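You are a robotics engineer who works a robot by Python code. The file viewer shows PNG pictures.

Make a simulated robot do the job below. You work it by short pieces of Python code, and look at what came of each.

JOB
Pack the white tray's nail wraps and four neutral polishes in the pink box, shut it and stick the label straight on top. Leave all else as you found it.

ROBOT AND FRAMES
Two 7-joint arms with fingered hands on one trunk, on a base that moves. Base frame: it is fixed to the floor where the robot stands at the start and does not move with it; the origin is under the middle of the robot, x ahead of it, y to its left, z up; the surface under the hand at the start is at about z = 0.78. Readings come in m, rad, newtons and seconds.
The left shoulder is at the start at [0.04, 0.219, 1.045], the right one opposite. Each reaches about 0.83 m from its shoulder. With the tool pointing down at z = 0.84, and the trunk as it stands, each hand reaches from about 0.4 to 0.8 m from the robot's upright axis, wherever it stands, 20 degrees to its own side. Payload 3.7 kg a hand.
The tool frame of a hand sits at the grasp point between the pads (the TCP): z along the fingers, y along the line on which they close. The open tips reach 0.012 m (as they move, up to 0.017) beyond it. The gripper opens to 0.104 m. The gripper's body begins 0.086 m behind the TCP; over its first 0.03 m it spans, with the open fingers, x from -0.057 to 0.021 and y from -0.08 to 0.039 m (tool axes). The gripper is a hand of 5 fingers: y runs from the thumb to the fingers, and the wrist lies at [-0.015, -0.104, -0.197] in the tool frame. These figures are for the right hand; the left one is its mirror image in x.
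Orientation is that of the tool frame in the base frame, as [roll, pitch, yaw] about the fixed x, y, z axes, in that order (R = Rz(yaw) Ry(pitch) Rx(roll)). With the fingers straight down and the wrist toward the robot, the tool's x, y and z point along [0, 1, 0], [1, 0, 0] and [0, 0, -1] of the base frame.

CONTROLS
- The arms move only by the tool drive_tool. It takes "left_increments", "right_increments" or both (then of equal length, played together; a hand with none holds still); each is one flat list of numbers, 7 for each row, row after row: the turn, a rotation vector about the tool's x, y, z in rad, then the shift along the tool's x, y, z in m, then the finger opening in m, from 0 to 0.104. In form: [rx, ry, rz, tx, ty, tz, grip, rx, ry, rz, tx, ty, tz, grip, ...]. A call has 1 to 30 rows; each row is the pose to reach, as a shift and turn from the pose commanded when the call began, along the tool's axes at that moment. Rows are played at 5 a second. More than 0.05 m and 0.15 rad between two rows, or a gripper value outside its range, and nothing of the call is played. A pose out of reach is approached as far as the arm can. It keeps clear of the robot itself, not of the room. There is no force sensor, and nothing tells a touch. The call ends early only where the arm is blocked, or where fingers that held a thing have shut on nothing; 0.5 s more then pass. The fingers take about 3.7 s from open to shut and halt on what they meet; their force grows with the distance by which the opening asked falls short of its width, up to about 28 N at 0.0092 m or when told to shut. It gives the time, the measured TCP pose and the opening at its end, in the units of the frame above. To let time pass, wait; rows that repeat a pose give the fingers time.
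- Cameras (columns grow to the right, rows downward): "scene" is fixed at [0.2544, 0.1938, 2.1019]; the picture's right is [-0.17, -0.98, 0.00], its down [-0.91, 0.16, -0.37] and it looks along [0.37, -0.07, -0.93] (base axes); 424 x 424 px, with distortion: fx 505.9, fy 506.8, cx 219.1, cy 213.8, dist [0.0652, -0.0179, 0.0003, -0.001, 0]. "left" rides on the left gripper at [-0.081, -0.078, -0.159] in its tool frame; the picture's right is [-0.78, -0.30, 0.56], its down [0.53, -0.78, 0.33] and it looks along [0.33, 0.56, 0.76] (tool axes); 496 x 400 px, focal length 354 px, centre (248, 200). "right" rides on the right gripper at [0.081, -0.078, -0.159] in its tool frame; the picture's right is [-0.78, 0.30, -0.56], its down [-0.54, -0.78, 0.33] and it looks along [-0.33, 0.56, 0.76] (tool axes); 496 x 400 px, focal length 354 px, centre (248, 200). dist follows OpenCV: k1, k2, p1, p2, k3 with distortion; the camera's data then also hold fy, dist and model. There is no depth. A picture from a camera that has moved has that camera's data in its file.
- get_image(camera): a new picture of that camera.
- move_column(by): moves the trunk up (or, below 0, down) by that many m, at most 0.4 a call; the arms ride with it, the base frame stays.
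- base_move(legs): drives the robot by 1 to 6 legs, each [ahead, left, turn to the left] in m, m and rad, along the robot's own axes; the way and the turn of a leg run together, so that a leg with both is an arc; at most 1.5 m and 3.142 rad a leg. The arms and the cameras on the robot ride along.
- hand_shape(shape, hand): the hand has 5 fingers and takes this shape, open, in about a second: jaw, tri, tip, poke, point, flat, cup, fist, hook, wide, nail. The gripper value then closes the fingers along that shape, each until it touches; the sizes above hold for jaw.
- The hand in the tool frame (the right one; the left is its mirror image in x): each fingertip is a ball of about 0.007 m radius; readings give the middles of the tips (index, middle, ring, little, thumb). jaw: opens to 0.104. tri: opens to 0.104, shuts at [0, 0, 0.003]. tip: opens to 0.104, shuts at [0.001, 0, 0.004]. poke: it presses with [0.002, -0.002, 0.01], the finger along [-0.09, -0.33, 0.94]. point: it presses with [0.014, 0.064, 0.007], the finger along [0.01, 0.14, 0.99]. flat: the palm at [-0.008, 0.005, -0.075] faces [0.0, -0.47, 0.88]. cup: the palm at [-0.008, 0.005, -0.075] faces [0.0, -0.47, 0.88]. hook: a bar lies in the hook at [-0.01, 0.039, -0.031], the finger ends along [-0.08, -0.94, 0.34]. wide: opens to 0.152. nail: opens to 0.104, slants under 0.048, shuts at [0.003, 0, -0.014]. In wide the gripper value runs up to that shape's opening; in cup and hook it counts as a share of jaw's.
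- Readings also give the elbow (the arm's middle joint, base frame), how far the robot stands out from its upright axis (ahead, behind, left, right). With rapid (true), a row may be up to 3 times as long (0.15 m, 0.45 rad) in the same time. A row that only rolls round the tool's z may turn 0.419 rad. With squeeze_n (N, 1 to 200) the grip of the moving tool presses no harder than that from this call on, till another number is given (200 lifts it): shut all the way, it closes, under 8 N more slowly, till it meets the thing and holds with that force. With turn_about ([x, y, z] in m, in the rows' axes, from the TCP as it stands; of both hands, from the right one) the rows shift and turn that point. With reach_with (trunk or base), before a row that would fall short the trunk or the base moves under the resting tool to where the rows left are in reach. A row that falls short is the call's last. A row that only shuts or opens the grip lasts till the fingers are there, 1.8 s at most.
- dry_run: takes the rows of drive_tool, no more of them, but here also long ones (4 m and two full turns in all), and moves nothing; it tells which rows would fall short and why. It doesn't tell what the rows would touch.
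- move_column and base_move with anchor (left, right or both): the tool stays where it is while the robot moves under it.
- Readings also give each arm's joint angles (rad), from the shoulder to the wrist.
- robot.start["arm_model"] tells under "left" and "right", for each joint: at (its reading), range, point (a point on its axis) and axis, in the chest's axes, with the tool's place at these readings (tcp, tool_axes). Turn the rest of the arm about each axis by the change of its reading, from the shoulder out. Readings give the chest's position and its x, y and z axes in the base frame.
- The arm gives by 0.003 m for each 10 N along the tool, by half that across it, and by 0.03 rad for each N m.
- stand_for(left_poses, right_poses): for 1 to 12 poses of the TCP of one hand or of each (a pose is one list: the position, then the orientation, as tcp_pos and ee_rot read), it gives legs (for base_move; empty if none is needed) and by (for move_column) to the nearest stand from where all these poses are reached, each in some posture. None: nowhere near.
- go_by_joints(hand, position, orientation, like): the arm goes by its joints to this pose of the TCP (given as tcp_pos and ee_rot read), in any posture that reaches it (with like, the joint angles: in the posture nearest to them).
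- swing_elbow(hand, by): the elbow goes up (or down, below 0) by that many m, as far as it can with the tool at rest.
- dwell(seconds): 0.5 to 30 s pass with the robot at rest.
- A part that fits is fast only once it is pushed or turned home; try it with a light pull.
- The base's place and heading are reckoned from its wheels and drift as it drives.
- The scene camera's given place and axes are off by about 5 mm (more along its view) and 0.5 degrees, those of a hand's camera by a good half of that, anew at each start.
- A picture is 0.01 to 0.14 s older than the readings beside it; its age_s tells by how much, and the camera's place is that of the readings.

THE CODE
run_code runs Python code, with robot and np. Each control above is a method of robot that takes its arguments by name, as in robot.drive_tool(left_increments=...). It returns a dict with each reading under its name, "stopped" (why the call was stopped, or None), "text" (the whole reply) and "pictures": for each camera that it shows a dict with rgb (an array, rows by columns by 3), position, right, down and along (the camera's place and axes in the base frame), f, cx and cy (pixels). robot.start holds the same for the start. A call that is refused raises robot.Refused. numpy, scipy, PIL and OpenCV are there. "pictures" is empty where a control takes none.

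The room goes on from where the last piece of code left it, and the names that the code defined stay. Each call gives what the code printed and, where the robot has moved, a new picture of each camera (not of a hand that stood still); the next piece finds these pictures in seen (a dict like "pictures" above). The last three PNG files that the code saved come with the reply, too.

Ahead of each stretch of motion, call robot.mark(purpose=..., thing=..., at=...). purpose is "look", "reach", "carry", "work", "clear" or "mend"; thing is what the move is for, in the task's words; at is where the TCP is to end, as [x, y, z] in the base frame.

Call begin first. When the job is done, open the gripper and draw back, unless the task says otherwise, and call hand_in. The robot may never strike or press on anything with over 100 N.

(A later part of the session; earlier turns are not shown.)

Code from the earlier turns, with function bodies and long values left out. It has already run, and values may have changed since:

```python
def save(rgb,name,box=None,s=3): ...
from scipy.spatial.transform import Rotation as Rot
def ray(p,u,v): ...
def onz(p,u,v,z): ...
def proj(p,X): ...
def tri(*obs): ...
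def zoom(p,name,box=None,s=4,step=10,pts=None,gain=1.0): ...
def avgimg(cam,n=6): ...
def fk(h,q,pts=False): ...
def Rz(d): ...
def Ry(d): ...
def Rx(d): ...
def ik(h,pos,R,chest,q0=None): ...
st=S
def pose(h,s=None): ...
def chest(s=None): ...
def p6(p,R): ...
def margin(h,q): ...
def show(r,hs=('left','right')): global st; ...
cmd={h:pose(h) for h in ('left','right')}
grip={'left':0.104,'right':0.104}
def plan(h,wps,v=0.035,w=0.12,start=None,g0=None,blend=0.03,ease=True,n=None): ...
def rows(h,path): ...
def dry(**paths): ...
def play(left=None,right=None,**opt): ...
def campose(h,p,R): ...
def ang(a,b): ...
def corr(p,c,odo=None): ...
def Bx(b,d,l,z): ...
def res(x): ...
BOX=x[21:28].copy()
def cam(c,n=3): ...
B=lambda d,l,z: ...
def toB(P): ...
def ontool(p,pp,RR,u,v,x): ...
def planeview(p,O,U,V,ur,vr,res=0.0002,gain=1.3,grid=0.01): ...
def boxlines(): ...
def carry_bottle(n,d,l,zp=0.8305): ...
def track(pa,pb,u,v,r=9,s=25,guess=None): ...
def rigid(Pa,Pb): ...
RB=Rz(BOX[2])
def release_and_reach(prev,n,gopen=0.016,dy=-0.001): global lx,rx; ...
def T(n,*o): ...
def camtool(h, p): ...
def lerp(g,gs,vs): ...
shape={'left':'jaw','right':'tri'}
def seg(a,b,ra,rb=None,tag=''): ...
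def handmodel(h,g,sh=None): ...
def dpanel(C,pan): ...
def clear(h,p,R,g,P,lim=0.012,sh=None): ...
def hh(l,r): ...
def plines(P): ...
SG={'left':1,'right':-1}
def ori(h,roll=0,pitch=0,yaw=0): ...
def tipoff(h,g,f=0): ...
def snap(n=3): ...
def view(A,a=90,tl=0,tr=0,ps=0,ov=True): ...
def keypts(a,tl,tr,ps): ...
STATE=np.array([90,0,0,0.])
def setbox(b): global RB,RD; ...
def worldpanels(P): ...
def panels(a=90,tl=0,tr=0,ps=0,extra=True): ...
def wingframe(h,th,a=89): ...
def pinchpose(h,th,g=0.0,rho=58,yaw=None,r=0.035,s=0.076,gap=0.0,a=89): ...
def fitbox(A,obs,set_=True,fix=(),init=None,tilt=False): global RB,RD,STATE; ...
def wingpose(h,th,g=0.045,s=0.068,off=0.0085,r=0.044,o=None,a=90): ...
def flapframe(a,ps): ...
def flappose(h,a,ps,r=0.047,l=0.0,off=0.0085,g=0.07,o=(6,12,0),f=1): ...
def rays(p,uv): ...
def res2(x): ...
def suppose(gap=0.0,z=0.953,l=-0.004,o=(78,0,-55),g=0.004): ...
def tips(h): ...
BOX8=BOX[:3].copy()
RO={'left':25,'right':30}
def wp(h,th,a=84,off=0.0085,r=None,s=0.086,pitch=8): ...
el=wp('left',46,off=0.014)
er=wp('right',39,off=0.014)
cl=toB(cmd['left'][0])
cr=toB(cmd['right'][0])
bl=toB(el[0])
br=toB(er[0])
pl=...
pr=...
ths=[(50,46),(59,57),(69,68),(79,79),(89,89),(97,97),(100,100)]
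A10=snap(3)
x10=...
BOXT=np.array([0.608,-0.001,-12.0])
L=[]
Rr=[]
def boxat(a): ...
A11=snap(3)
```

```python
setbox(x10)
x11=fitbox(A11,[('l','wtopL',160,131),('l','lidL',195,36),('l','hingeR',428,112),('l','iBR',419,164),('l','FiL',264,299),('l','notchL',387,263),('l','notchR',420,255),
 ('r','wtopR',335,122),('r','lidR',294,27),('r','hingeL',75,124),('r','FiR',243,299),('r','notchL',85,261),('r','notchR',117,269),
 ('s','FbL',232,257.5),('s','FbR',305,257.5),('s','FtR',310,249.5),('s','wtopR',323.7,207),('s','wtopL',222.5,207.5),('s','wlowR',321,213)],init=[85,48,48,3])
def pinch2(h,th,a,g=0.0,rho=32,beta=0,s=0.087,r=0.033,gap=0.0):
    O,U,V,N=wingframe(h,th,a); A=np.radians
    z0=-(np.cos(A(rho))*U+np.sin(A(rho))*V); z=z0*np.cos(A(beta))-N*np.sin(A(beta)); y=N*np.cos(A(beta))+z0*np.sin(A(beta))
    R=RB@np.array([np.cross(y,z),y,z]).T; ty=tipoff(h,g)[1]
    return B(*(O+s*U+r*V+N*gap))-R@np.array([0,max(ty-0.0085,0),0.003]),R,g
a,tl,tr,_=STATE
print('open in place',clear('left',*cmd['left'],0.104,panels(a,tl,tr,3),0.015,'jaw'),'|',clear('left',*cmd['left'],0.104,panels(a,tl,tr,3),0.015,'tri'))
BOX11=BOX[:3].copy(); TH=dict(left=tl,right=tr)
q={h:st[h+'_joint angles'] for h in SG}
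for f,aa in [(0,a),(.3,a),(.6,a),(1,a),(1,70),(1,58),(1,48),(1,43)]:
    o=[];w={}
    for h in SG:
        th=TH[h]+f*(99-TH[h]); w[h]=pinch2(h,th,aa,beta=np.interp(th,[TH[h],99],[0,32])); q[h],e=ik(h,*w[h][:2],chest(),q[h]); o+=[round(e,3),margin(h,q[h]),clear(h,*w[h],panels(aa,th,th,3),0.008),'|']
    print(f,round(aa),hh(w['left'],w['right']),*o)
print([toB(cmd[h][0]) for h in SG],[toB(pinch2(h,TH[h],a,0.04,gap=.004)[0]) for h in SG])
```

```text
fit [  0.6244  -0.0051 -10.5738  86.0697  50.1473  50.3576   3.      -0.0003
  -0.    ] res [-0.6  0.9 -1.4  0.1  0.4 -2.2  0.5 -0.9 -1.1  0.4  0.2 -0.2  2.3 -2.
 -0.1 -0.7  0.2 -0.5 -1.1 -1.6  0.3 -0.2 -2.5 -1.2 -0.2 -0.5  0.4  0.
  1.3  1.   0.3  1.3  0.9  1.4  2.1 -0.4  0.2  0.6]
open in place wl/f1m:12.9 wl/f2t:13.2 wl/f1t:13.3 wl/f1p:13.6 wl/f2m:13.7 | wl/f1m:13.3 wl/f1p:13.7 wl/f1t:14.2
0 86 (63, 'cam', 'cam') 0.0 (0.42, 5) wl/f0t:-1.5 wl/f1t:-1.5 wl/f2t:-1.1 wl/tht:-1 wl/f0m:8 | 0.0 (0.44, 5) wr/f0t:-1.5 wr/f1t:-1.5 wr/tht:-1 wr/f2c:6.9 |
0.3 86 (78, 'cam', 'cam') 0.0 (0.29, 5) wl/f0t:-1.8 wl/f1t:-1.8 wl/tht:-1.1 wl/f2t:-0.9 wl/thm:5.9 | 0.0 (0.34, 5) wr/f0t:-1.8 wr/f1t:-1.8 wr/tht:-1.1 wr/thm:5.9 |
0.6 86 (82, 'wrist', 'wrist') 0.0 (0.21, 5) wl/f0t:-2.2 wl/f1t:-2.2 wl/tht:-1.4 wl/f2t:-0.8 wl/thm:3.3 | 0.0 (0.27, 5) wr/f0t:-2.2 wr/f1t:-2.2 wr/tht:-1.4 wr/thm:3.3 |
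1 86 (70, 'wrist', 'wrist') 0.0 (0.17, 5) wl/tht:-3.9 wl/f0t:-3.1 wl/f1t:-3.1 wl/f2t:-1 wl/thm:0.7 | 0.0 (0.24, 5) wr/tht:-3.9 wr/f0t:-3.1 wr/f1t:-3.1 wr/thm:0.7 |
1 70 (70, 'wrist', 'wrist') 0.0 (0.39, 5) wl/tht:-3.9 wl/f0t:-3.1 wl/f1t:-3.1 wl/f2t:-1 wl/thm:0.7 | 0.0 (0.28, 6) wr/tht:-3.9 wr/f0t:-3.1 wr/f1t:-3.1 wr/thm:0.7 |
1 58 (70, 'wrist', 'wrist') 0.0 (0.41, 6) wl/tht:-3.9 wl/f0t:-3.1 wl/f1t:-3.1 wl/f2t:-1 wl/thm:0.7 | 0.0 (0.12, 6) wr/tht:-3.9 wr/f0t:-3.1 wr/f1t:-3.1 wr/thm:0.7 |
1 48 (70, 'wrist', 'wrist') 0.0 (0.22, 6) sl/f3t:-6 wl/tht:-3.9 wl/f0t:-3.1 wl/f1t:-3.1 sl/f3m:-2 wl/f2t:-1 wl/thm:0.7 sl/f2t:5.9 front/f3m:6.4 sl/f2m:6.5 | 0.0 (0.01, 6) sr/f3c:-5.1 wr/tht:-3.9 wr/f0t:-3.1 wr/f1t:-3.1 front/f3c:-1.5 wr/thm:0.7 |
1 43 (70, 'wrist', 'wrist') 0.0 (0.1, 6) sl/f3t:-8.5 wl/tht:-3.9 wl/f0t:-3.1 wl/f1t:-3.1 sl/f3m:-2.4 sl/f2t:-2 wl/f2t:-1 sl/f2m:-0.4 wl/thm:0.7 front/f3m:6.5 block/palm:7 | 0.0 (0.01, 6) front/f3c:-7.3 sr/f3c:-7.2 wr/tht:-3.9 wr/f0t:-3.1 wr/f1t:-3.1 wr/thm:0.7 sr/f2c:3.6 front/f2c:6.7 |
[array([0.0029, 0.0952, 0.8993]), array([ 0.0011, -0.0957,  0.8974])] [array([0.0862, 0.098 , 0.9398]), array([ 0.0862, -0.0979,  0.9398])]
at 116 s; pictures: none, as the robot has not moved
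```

```python
shape['left']='tri'; grip_l_after=0.104
a0=86
ap={}
for h in SG:
    s=SG[h]; e=pinch2(h,50,a0,0.05,gap=0.006); eb=toB(e[0]); e2=pinch2(h,50,a0,0.012,gap=0.002)
    m=pinch2(h,50,a0,0.06,gap=0.008,r=0.075,s=0.095)
    ap[h]=plan(h,[m,pinch2(h,50,a0,0.04,gap=0.006),e2],g0=0.104 if h=='left' else None,blend=0.015,n=13)
for x_,y_ in zip(ap['left'],ap['right']): print(hh(x_,y_),'|',clear('left',*x_,panels(a0,50,50,3),0.01),'|',clear('right',*y_,panels(a0,50,50,3),0.01))
g0={h:pinch2(h,50,a0) for h in SG}
tw={h:[pinch2(h,th,a0,beta=np.interp(th,[50,100],[0,30])) for th in (54,62,71,80,89,96,100)] for h in SG}
BOXT=np.array([0.610,-0.002,-12.0]); lw={h:[] for h in SG}
def boxat(a): f=np.clip((86-a)/(86-47),0,1); setbox(BOX11*(1-f)+BOXT*f)
AS=(84,80,75,70,65,60,56,52,49,47)
for aa in AS:
    boxat(aa)
    for h in SG: lw[h].append(pinch2(h,100,aa,beta=30,rho=np.interp(aa,[47,86],[13,32])))
    print(aa,hh(lw['left'][-1],lw['right'][-1]),clear('left',*lw['left'][-1],panels(aa,97,97,3),0.008))
setbox(BOX11)
for h in SG:
    q=st[h+'_joint angles']; mm=[]
    for w in ap[h][::3]+tw[h][::2]+lw[h][1::2]:
        q,e=ik(h,*w[:2],chest(),q); mm.append(margin(h,q))
    print(mm,q)
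dry(**{h:ap[h]+tw[h]+lw[h] for h in SG})
```

```text
(137, 'cam', 'cam') |  | 
(128, 'cam', 'cam') | wl/f1m:6.8 wl/f1t:7.1 | 
(118, 'cam', 'cam') | wl/f0m:4.3 wl/f0t:4.6 wl/f1t:7.2 wl/f1m:8.8 | 
(110, 'cam', 'cam') | wl/f0t:-0.2 wl/f0m:0.7 wl/f1t:8.8 | wr/f0m:7.8 wr/f0t:8.1
(102, 'cam', 'cam') | wl/f0t:-2.9 wl/f0m:3.6 | wr/f0t:3.8 wr/f0m:6
(95, 'cam', 'cam') | wl/f0t:1 | wr/f0t:1.1 wr/f0m:9.8
(89, 'cam', 'cam') | wl/f0t:6.5 | wr/f0t:5.2
(76, 'cam', 'cam') | wl/f0t:8.7 | wr/f0t:8.3
(59, 'cam', 'cam') | wl/f0t:6.8 wl/f1t:6.8 | wr/f0t:6.7 wr/f1t:6.7
(49, 'cam', 'cam') | wl/f0t:5 wl/f1t:5 wl/f2c:7.9 | wr/f0t:4.9 wr/f1t:4.9 wr/f2c:7.4
(51, 'cam', 'cam') | wl/f2c:3.6 wl/f0t:4.3 wl/f1t:4.3 | wr/f2c:3.6 wr/f0t:4.2 wr/f1t:4.2
(56, 'cam', 'cam') | wl/f0t:3 wl/f1t:3 wl/f2c:4.4 | wr/f0t:3 wr/f1t:3 wr/f2c:4.4
(59, 'cam', 'cam') | wl/f0t:2 wl/f1t:2 wl/f2c:5.1 wl/tht:9.6 | wr/f0t:2 wr/f1t:2 wr/f2c:5.1 wr/tht:9.6
84 (49, 'wrist', 'wrist') wl/f1t:-5 wl/f0t:-4.2 wl/tht:-1.2 wl/thm:2.5
80 (52, 'wrist', 'wrist') wl/f1t:-5 wl/f0t:-4.1 wl/tht:-1.2 wl/thm:2.6
75 (54, 'wrist', 'wrist') wl/f1t:-5 wl/f0t:-4.1 wl/tht:-1.2 wl/thm:2.7
70 (57, 'wrist', 'wrist') wl/f1t:-5 wl/f0t:-4.1 wl/tht:-1.3 wl/thm:2.7
65 (60, 'wrist', 'wrist') wl/f1t:-5 wl/f0t:-4.2 wl/tht:-1.3 wl/thm:2.7
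60 (63, 'wrist', 'wrist') wl/f1t:-5 wl/f0t:-4.2 wl/tht:-1.3 wl/thm:2.7
56 (66, 'wrist', 'wrist') wl/f1t:-5.1 wl/f0t:-4.2 wl/tht:-1.3 wl/thm:2.7
52 (68, 'wrist', 'wrist') wl/f1t:-5.1 wl/f0t:-4.2 wl/tht:-1.4 wl/thm:2.6
49 (70, 'wrist', 'wrist') wl/f1t:-5.1 wl/f0t:-4.2 wl/tht:-1.4 wl/thm:2.5 front/f3c:5.7 sl/f3c:6.9
47 (71, 'wrist', 'wrist') wl/f1t:-5.1 wl/f0t:-4.2 wl/tht:-1.4 front/f3c:2.1 wl/thm:2.5 sl/f3c:3.4
[(0.51, 3), (0.49, 3), (0.39, 5), (0.39, 5), (0.41, 5), (0.38, 5), (0.24, 5), (0.16, 5), (0.14, 5), (0.17, 5), (0.24, 5), (0.33, 5), (0.43, 5), (0.48, 6)] [ 0.4556  0.3515 -0.6877  2.002  -0.1858 -1.5171  2.5231]
[(0.56, 3), (0.55, 3), (0.4, 5), (0.41, 5), (0.44, 5), (0.41, 5), (0.29, 5), (0.22, 5), (0.2, 5), (0.21, 5), (0.23, 5), (0.26, 6), (0.19, 6), (0.15, 6)] [ 0.7387  0.3261 -1.0758  1.8893 -0.11   -1.6448  2.8498]
every row is in reach
left fingertips at the last pose, as now bent (base frame): [[0.693, 0.099, 0.885], [0.683, 0.098, 0.871], [0.672, 0.1, 0.859], [0.656, 0.105, 0.853], [0.653, 0.04, 0.909]]
right fingertips at the last pose, as now bent (base frame): [[0.648, -0.128, 0.889], [0.639, -0.123, 0.875], [0.574, -0.095, 0.903], [0.563, -0.093, 0.896], [0.634, -0.057, 0.91]]
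at 116 s; pictures: scene
```

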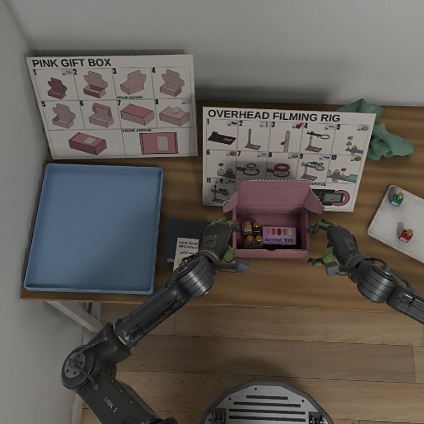

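```python
for h in SG:
    s=SG[h]; e2=pinch2(h,50,a0,0.012,gap=0.002)
    m=pinch2(h,50,a0,0.06,gap=0.010,r=0.078,s=0.095)
    g1=0.085 if h=='left' else 0.06; R1=ori(h,RO[h]+2,6,-20)
    ap[h]=plan(h,[(B(0.055,s*0.132,0.92)-R1@tipoff(h,g1),R1,g1),m,pinch2(h,50,a0,0.04,gap=0.006),e2],g0=0.104 if h=='left' else None,blend=0.015,n=14)
for x_,y_ in zip(ap['left'],ap['right']): print(hh(x_,y_),'|',clear('left',*x_,panels(a0,50,50,3),0.008),'|',clear('right',*y_,panels(a0,50,50,3),0.008))
robot.mark(purpose='mend',thing='pink box lid wings',at=list(g0['right'][0]))
r=robot.hand_shape(shape='tri',hand='left'); show(r,['left']); grip['left']=0.104
play(**{h:ap[h]+[(*g0[h][:2],0.008),g0[h]] for h in SG},squeeze_n=18)
A12=snap(2); print(st['left_fingertips'],st['right_fingertips'])
robot.mark(purpose='work',thing='pink box lid wings',at=list(tw['right'][-1][0]))
play(**tw)
A13=snap(3); view(A13,86,95,95,3); print(st['left_fingertips'],st['right_fingertips'])
```

```text
(142, 'cam', 'cam') |  | 
(142, 'cam', 'cam') |  | 
(140, 'cam', 'cam') |  | 
(134, 'cam', 'cam') |  | 
(127, 'cam', 'cam') |  | 
(116, 'cam', 'cam') |  | 
(106, 'cam', 'cam') |  | 
(93, 'cam', 'cam') |  | 
(79, 'cam', 'cam') |  | 
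(57, 'cam', 'cam') | wl/f0t:7 wl/f1t:7 | wr/f0t:6.7 wr/f1t:6.7
(49, 'cam', 'cam') | wl/f0t:4.9 wl/f1t:4.9 wl/f2c:6.7 | wr/f0t:4.8 wr/f1t:4.8 wr/f2c:6.2
(52, 'cam', 'cam') | wl/f2c:3.7 wl/f0t:4.2 wl/f1t:4.2 | wr/f2c:3.7 wr/f0t:4.1 wr/f1t:4.1
(57, 'cam', 'cam') | wl/f0t:2.9 wl/f1t:2.9 wl/f2c:4.4 | wr/f0t:2.9 wr/f1t:2.9 wr/f2c:4.5
(59, 'cam', 'cam') | wl/f0t:2 wl/f1t:2 wl/f2c:5.1 | wr/f0t:2 wr/f1t:2 wr/f2c:5.1
t 116.9 stopped: None
  left [0.6437, 0.0871, 0.8994] [3.004, 0.436, 1.381] gap 0.0947 q [0.745, 0.796, -0.822, 2.007, 0.639, -1.11, 1.171]
t 122.5 stopped: None
  left [0.739, 0.0872, 0.9405] [3.083, 0.607, 2.227] gap 0.006 q [0.871, 0.442, -0.782, 1.763, 0.155, -1.593, 1.796]
  right [0.6992, -0.1296, 0.9424] [3.087, -0.609, 0.547] gap 0.0043 q [1.108, 0.37, -1.115, 1.651, 0.284, -1.571, 2.03]
   err left [-0.0003  0.0016  0.    ] [0.3 0.  0. ]
   err right [0.0003 0.0016 0.0019] [-0.1  0.1  0.2]
[[-0.0079, 0.0085, 0.0033], [0.0086, 0.009, 0.0024], [0.0251, -0.0057, -0.0642], [0.037, -0.0057, -0.0702], [-0.0014, -0.0044, 0.0008]] [[0.0093, 0.0061, 0.0032], [-0.0073, 0.0068, 0.0028], [-0.025, -0.007, -0.0641], [-0.0367, -0.0062, -0.069], [0.0013, -0.0057, 0.0008]]
t 124.3 stopped: None
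  left [0.7251, 0.0646, 0.9392] [-2.617, 0.625, 3.137] gap 0.0071 q [0.864, 0.215, -0.632, 1.655, 0.133, -1.883, 2.342]
  right [0.6967, -0.1053, 0.9399] [-2.619, -0.629, -0.364] gap 0.0036 q [1.035, 0.152, -0.902, 1.513, 0.283, -1.826, 2.552]
   err left [-0.0019  0.0039 -0.0004] [0.6 0.1 0.3]
   err right [ 0.0004 -0.0018  0.0003] [-0.7  0.2 -0.3]
[[-0.0079, 0.0073, 0.0018], [0.0093, 0.0094, 0.0033], [0.0255, -0.0044, -0.0654], [0.0369, -0.0057, -0.0712], [0.0001, -0.0068, 0.0017]] [[0.0085, 0.0051, 0.0019], [-0.0079, 0.0071, 0.0028], [-0.0254, -0.0048, -0.0654], [-0.0368, -0.0044, -0.0706], [-0.0005, -0.0095, 0.0021]]
at 124 s; pictures: scene, right, left, a.png, b.png, c.png
```

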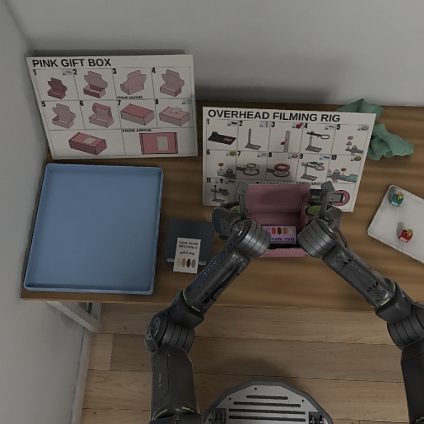

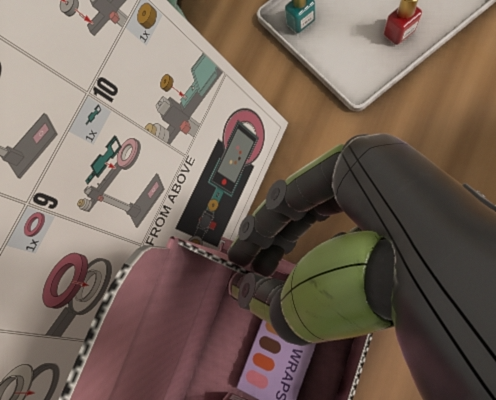

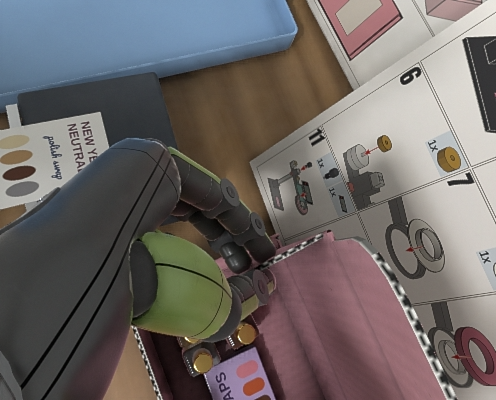

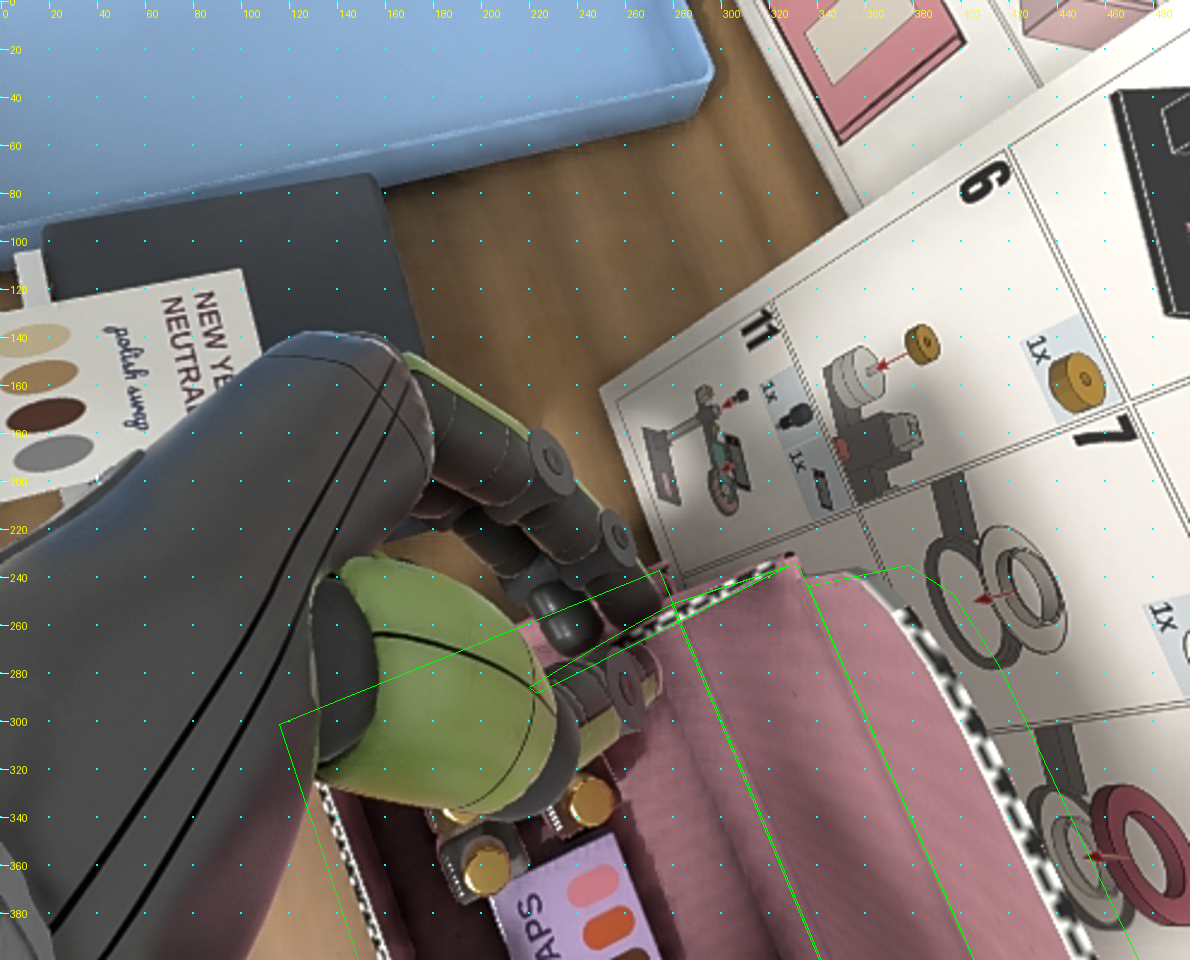

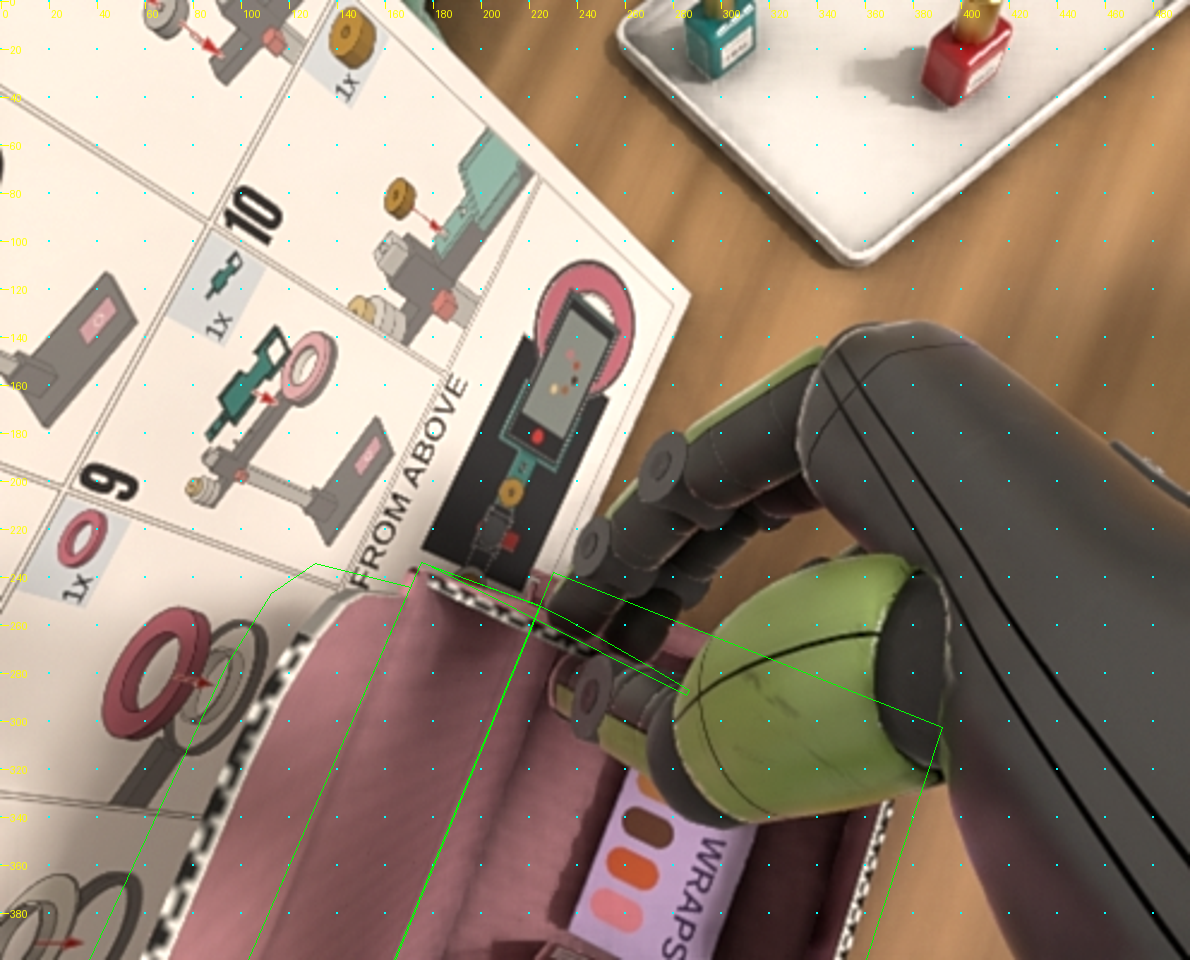

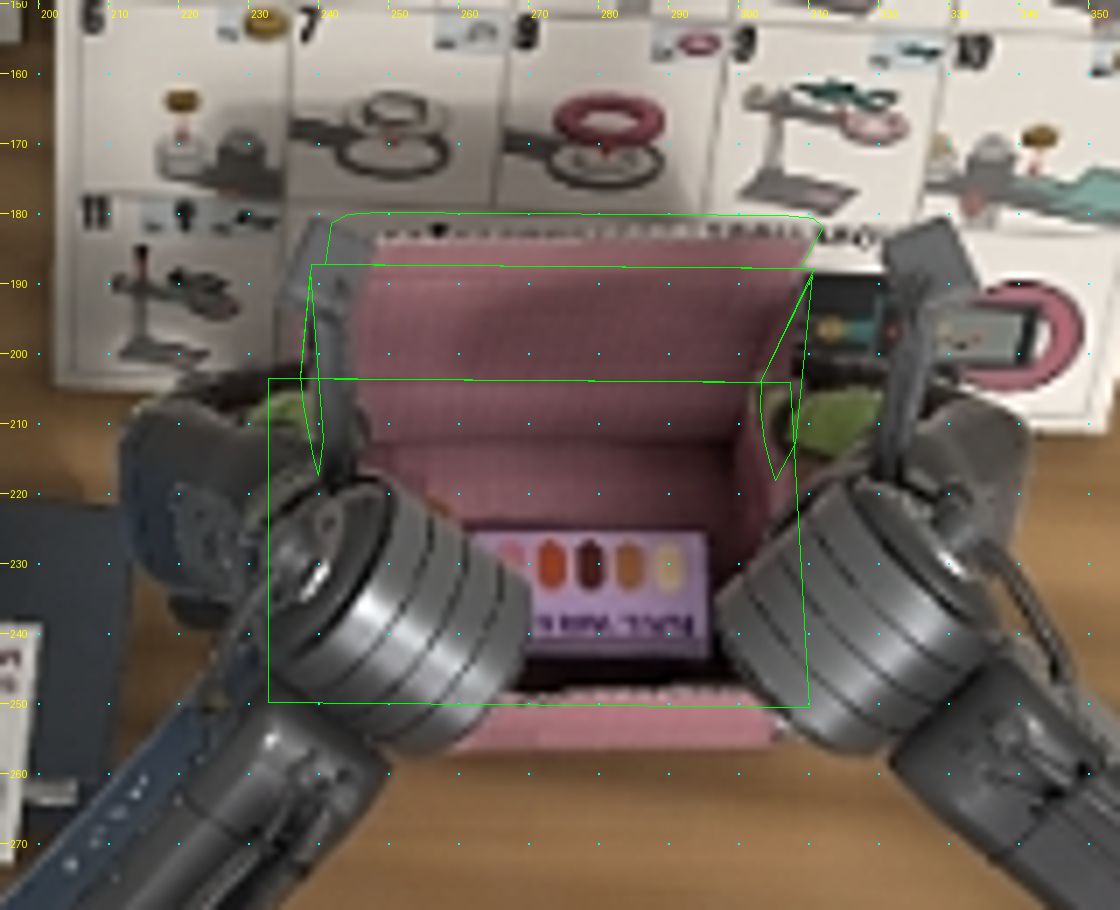

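```python
robot.mark(purpose='work',thing='pink box lid',at=list(lw['right'][-1][0]))
play(**{h:lw[h][:6] for h in SG})
boxat(60); A14=snap(3); view(A14,60,95,95,8); print(st['left_fingertips'],st['right_fingertips'])
```

```text
t 126.0 stopped: None
  left [0.6856, 0.0689, 0.9157] [-2.502, 0.857, -3.093] gap 0.0066 q [0.613, 0.321, -0.689, 1.941, -0.056, -1.695, 2.478]
  right [0.6512, -0.096, 0.9151] [-2.503, -0.849, -0.448] gap 0.0036 q [0.824, 0.26, -0.993, 1.82, 0.03, -1.751, 2.731]
   err left [0.     0.0011 0.002 ] [ 0.6 -0.4  0.6]
   err right [-0.001  -0.      0.0014] [-0.6  0.3 -0.5]
[[-0.0072, 0.0082, 0.0029], [0.0094, 0.0118, 0.0036], [0.0255, -0.0044, -0.0654], [0.0369, -0.0057, -0.0712], [0.0001, -0.0068, 0.0017]] [[0.0082, 0.0044, 0.0035], [-0.0064, 0.0079, 0.0047], [-0.0254, -0.0048, -0.0654], [-0.0368, -0.0044, -0.0706], [0.0007, -0.009, 0.002]]
at 126 s; pictures: scene, right, left, a.png, b.png, c.png
```

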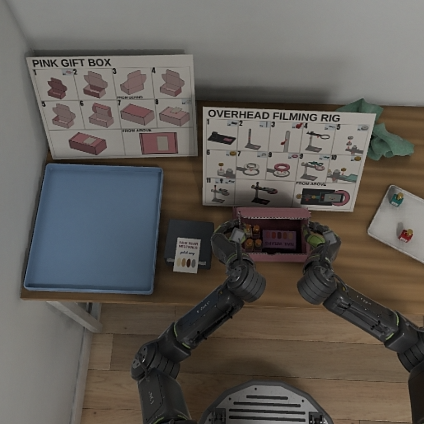

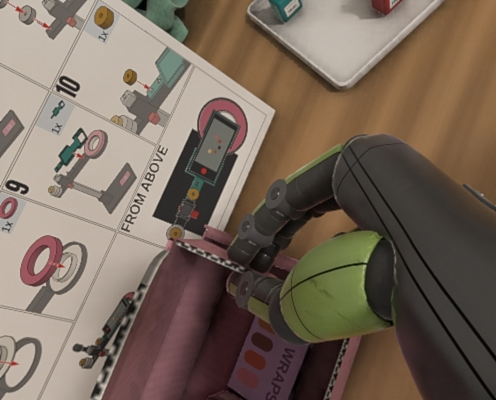

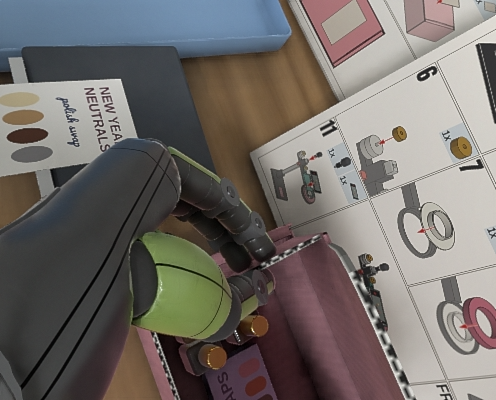

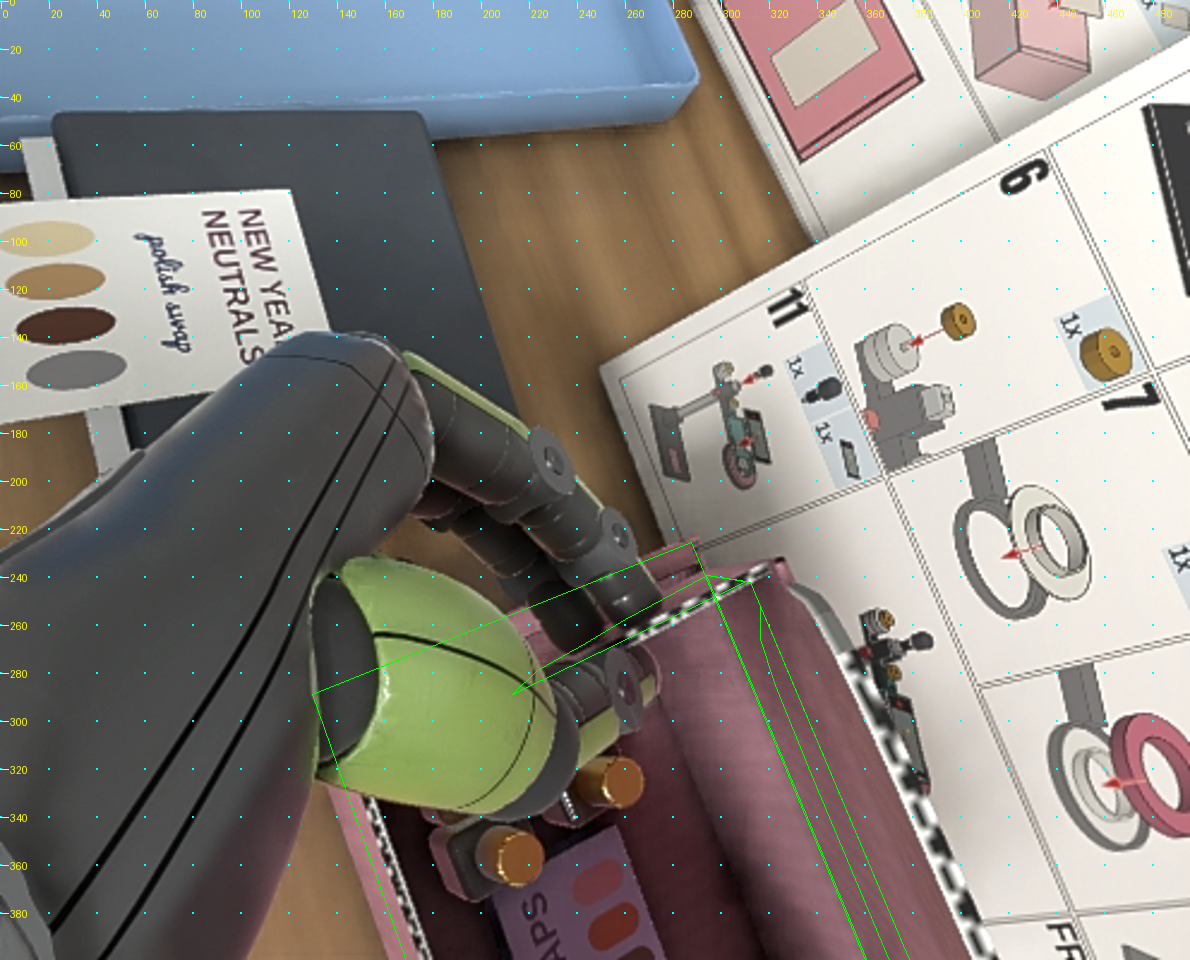

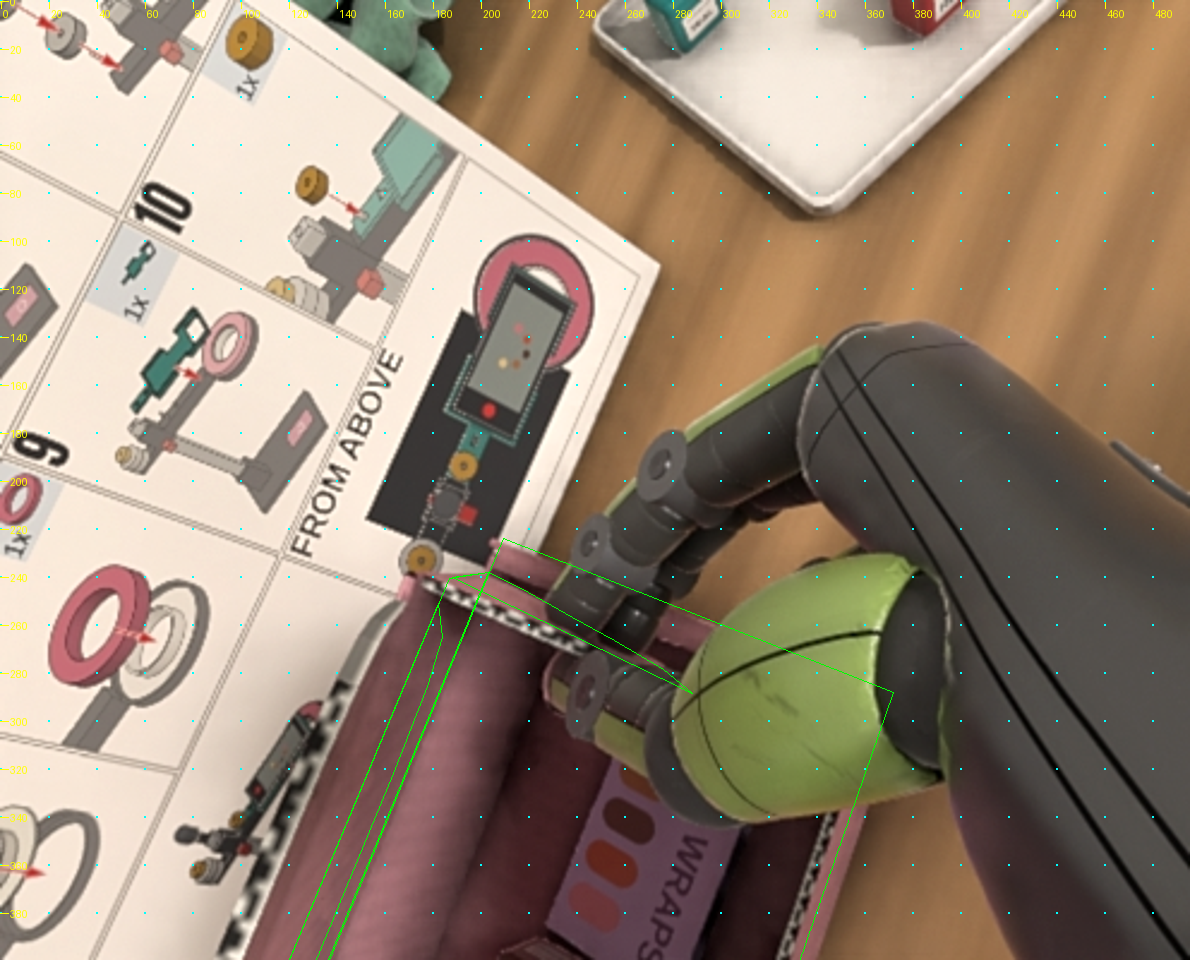

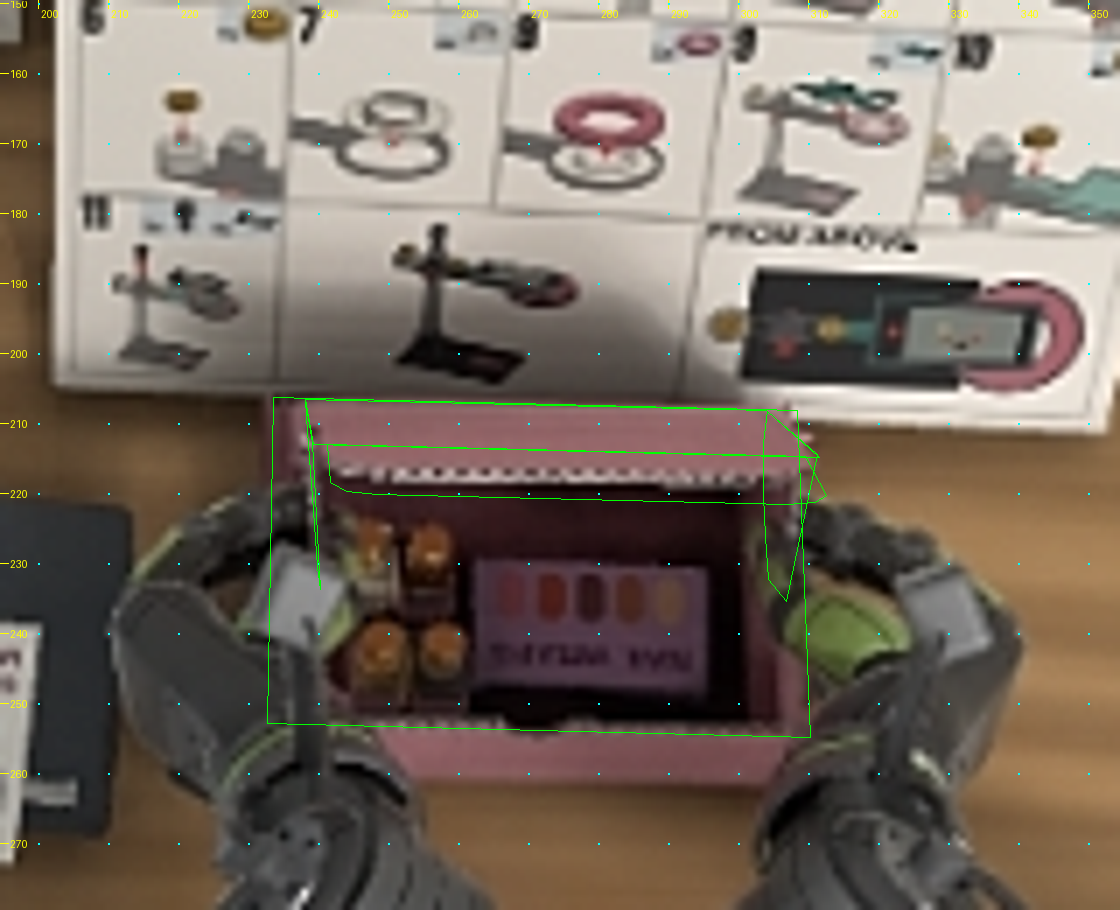

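```python
x14=fitbox(A14,[('l','lidL',325,232),('l','wrootL-wtopL',264,264),('l','BtL',289,224),('l','FiL-FiR',155,337),('l','FiL-FiR',176,398),('l','ftopL-ftopR',365,296),('l','ftopL-ftopR',410,395),
 ('r','lidR',170,240),('r','wrootR-wtopR',242,269),('r','BtR',206,224),('r','FiL-FiR',345,342),('r','FiL-FiR',326,397),('r','ftopL-ftopR',132,308),('r','ftopL-ftopR',96,395),
 ('s','FbL-FbR',256,261.3),('s','FbL-FbR',302,262),('s','notchL',266.3,252.5),('s','notchR',275.5,252.7),('s','ftopL-ftopR',250,217),('s','ftopL-ftopR',302,218.3),('s','lidL-lidR',275,207.5)],init=[66,95,95,8],tilt=True,set_=False)
def pinloc(x):
    for h in SG:
        O,U,V,N=wingframe(h,x[4 if h=='left' else 5],x[3]); p,R=pose(h)
        for i in (0,1,4):
            t=(p+R@np.array(st[h+'_fingertips'][i])-np.r_[x[:2],0])@Rz(x[2])-O; print(h,i,np.array([t@U,t@V,t@N]))
pinloc(x14)
zoom(A14['left'],'a.png',(190,190,380,330),7,10,gain=1.5); zoom(A14['right'],'b.png',(130,190,320,330),7,10,gain=1.6)
```

```text
fit [  0.6149  -0.0007 -11.8112  62.9962  97.2281  92.3206   7.9344  -0.4123
   0.0037] res [ 0.5  0.1 -0.   0.4 -0.7 -0.   0.1 -0.3 -1.5  0.1 -0.3 -0.   0.4  0.6
 -0.4 -0.1  0.1  0.8  0.6 -0.3 -0.5 -0.3  0.1 -0.2  0.8  0.5 -4.9]
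left 0 [0.0862 0.029  0.0055]
left 1 [0.0776 0.0436 0.0075]
left 4 [ 0.0912  0.0383 -0.0074]
right 0 [0.0872 0.0286 0.0027]
right 1 [0.0791 0.0412 0.0035]
right 4 [ 0.0917  0.037  -0.0094]
at 126 s; pictures: a.png, b.png
```

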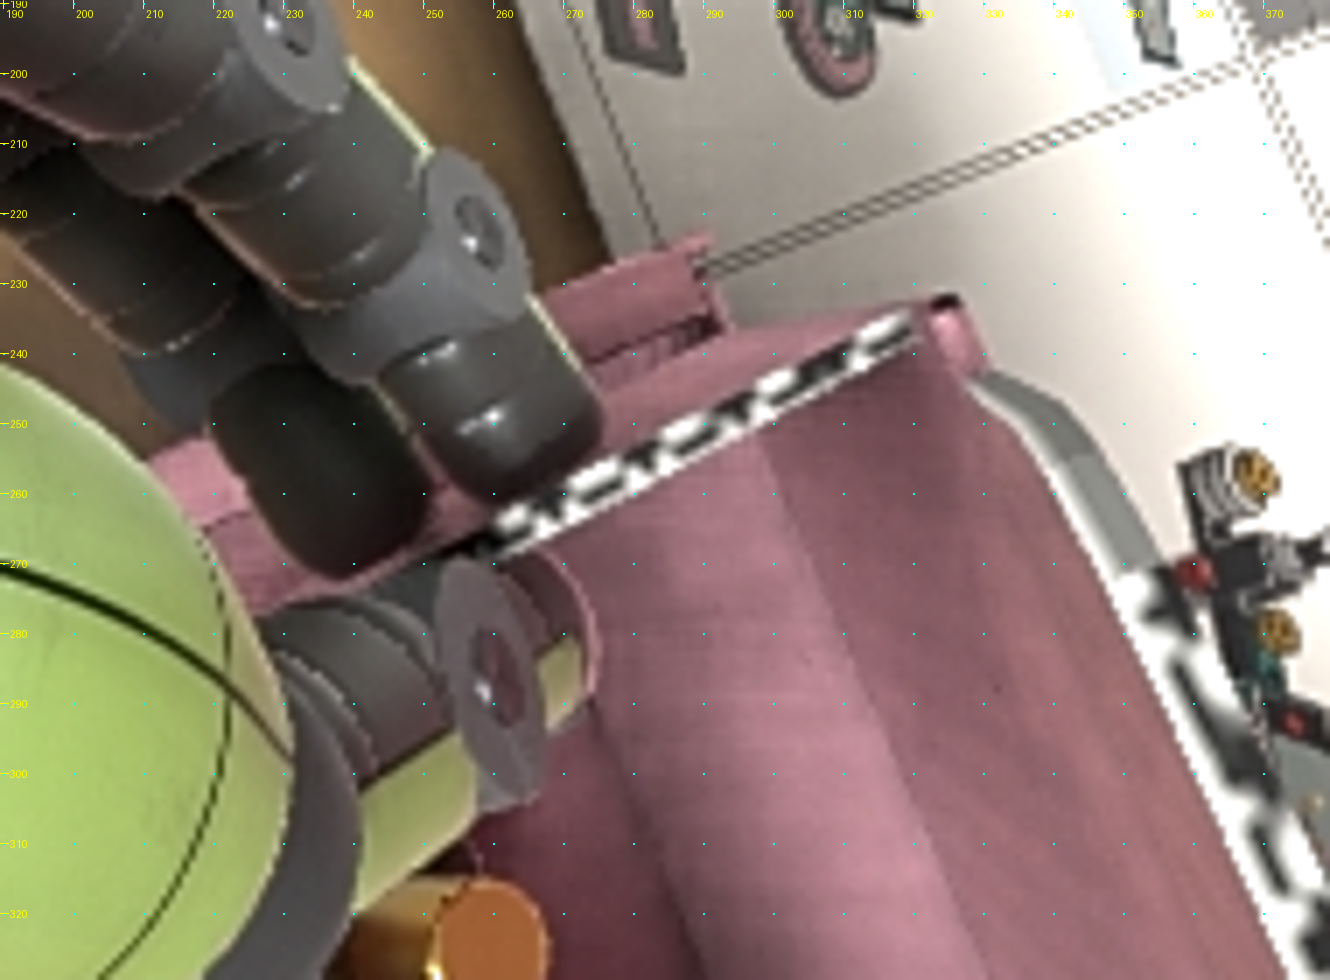

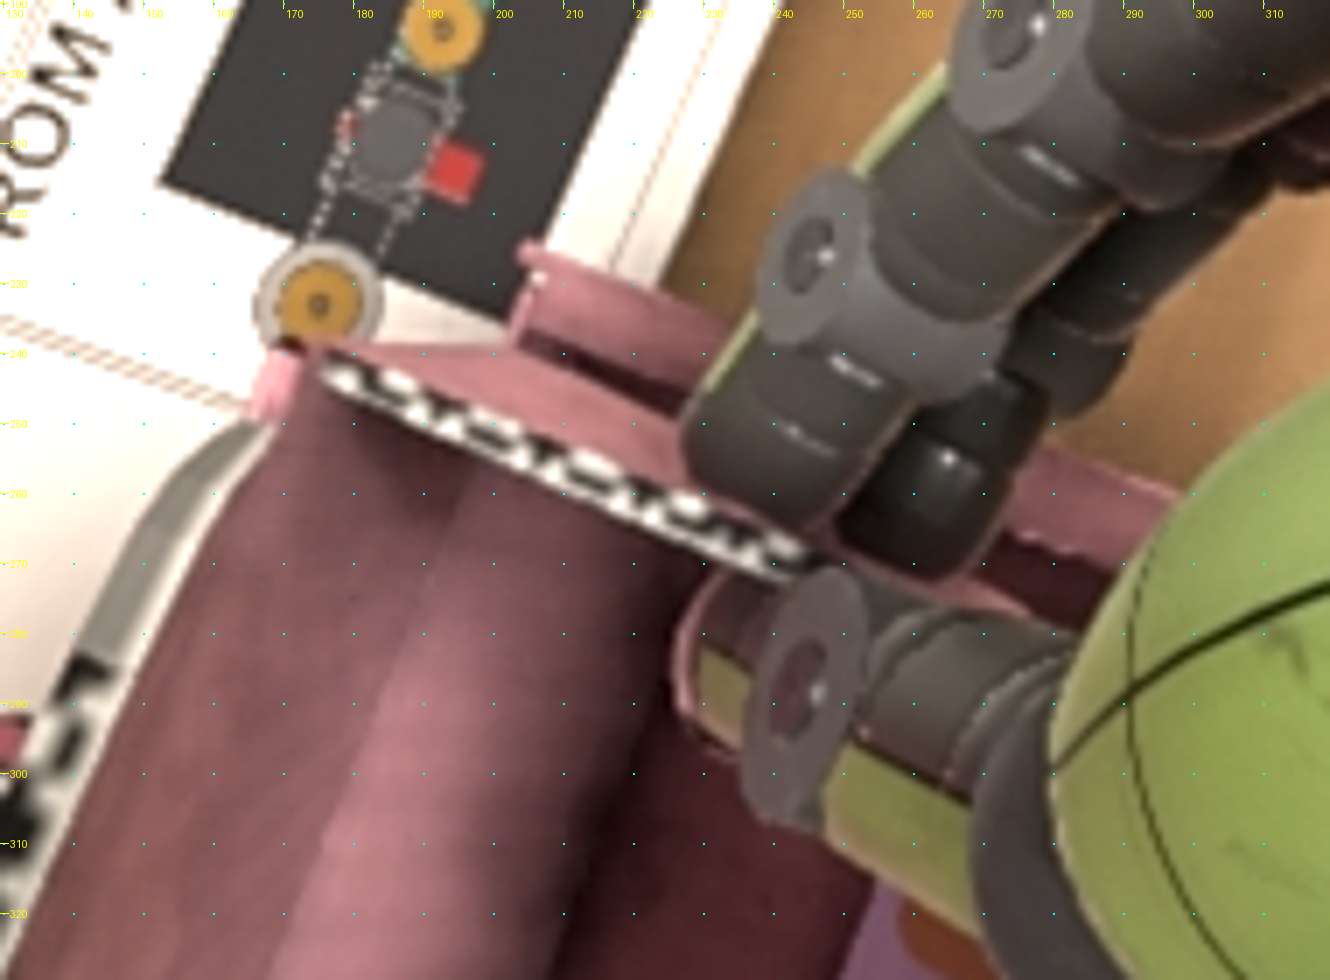

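```python
import inspect
_hm=handmodel
def handmodel(h,g,sh=None):
    C,r,t=_hm('right',g,sh or shape[h]); t=np.array(t); keep=np.array([not k.endswith('c') for k in t]); Sx=[]
    for i,xm,xt,dz in [(1,-.009,-.009,.002),(2,-.028,-.025,0),(3,-.047,-.037,-.007)]:
        if 'f%dc'%i in t:
            n='f%dc'%i; m=(xm,.03-(.006 if i==3 else 0),-.063+dz/2); p=(xm*.8+xt*.2,.022+dz/2,-.029+dz); d=(xm*.4+xt*.6,-.003,-.038+dz)
            Sx+=seg(m,p,.009,tag=n)+seg(p,d,.008,tag=n)+seg(d,(xt,-.006,-.06+dz),.007,tag=n)
    C=np.vstack([C[keep]]+[s[0] for s in Sx]); r=np.r_[r[keep],[s[1] for s in Sx]]; t=list(t[keep])+[s[2] for s in Sx]
    if h=='left': C[:,0]*=-1
    return C,r,[str(k) for k in t]
lw={h:[] for h in SG}
for aa in (58,54,50,47,45,44):
    boxat(aa)
    for h in SG: lw[h].append(pinch2(h,100,aa,beta=30,rho=np.interp(aa,[44,60],[9,19.3])))
    print(aa,hh(lw['left'][-1],lw['right'][-1]),clear('left',*lw['left'][-1],panels(aa+3,97,97,8),0.012))
play(**lw)
A15=snap(3); view(A15,47,95,95,8); print(st['left_fingertips'],st['right_fingertips'])
```

```text
58 (65, 'wrist', 'wrist') wl/f1t:-4.5 wl/f0t:-3.6 wl/tht:-2 wl/thm:2.1 wl/f0m:10
54 (68, 'wrist', 'wrist') wl/f1t:-4.6 wl/f0t:-3.6 wl/tht:-2 wl/thm:2.1 wl/f0m:10
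50 (72, 'wrist', 'wrist') wl/f1t:-4.6 wl/f0t:-3.6 wl/tht:-2.1 wl/thm:2 wl/f0m:10
47 (74, 'wrist', 'wrist') wl/f1t:-4.6 wl/f0t:-3.6 wl/tht:-2.1 wl/thm:1.9 front/f3c:9 wl/f0m:10 sl/f3c:10.3
45 (76, 'wrist', 'wrist') wl/f1t:-4.6 wl/f0t:-3.6 wl/tht:-2.2 wl/thm:1.9 front/f3c:6.7 sl/f3c:8 wl/f0m:10
44 (77, 'wrist', 'wrist') wl/f1t:-4.6 wl/f0t:-3.6 wl/tht:-2.2 wl/thm:1.8 front/f3c:5.7 sl/f3c:7 wl/f0m:10
t 127.8 stopped: None
  left [0.6682, 0.0728, 0.8934] [-2.413, 0.949, -3.049] gap 0.0066 q [0.475, 0.387, -0.719, 2.012, -0.155, -1.532, 2.564]
  right [0.6339, -0.0927, 0.8939] [-2.414, -0.95, -0.502] gap 0.0037 q [0.595, 0.236, -0.902, 1.894, -0.227, -1.621, 2.67]
   err left [0.0002 0.0016 0.002 ] [ 0.3 -0.4  0.8]
   err right [ 0.0007 -0.0002  0.0025] [-0.5 -0.3 -0.3]
[[-0.0089, 0.0079, 0.0025], [0.0072, 0.0122, 0.0039], [0.0255, -0.0044, -0.0654], [0.0369, -0.0057, -0.0712], [0.0004, -0.0062, 0.0021]] [[0.0082, 0.0044, 0.0035], [-0.0099, 0.0084, 0.0046], [-0.0254, -0.0048, -0.0654], [-0.0368, -0.0044, -0.0706], [-0.0014, -0.0082, 0.0026]]
at 128 s; pictures: scene, right, left, a.png, b.png, c.png
```

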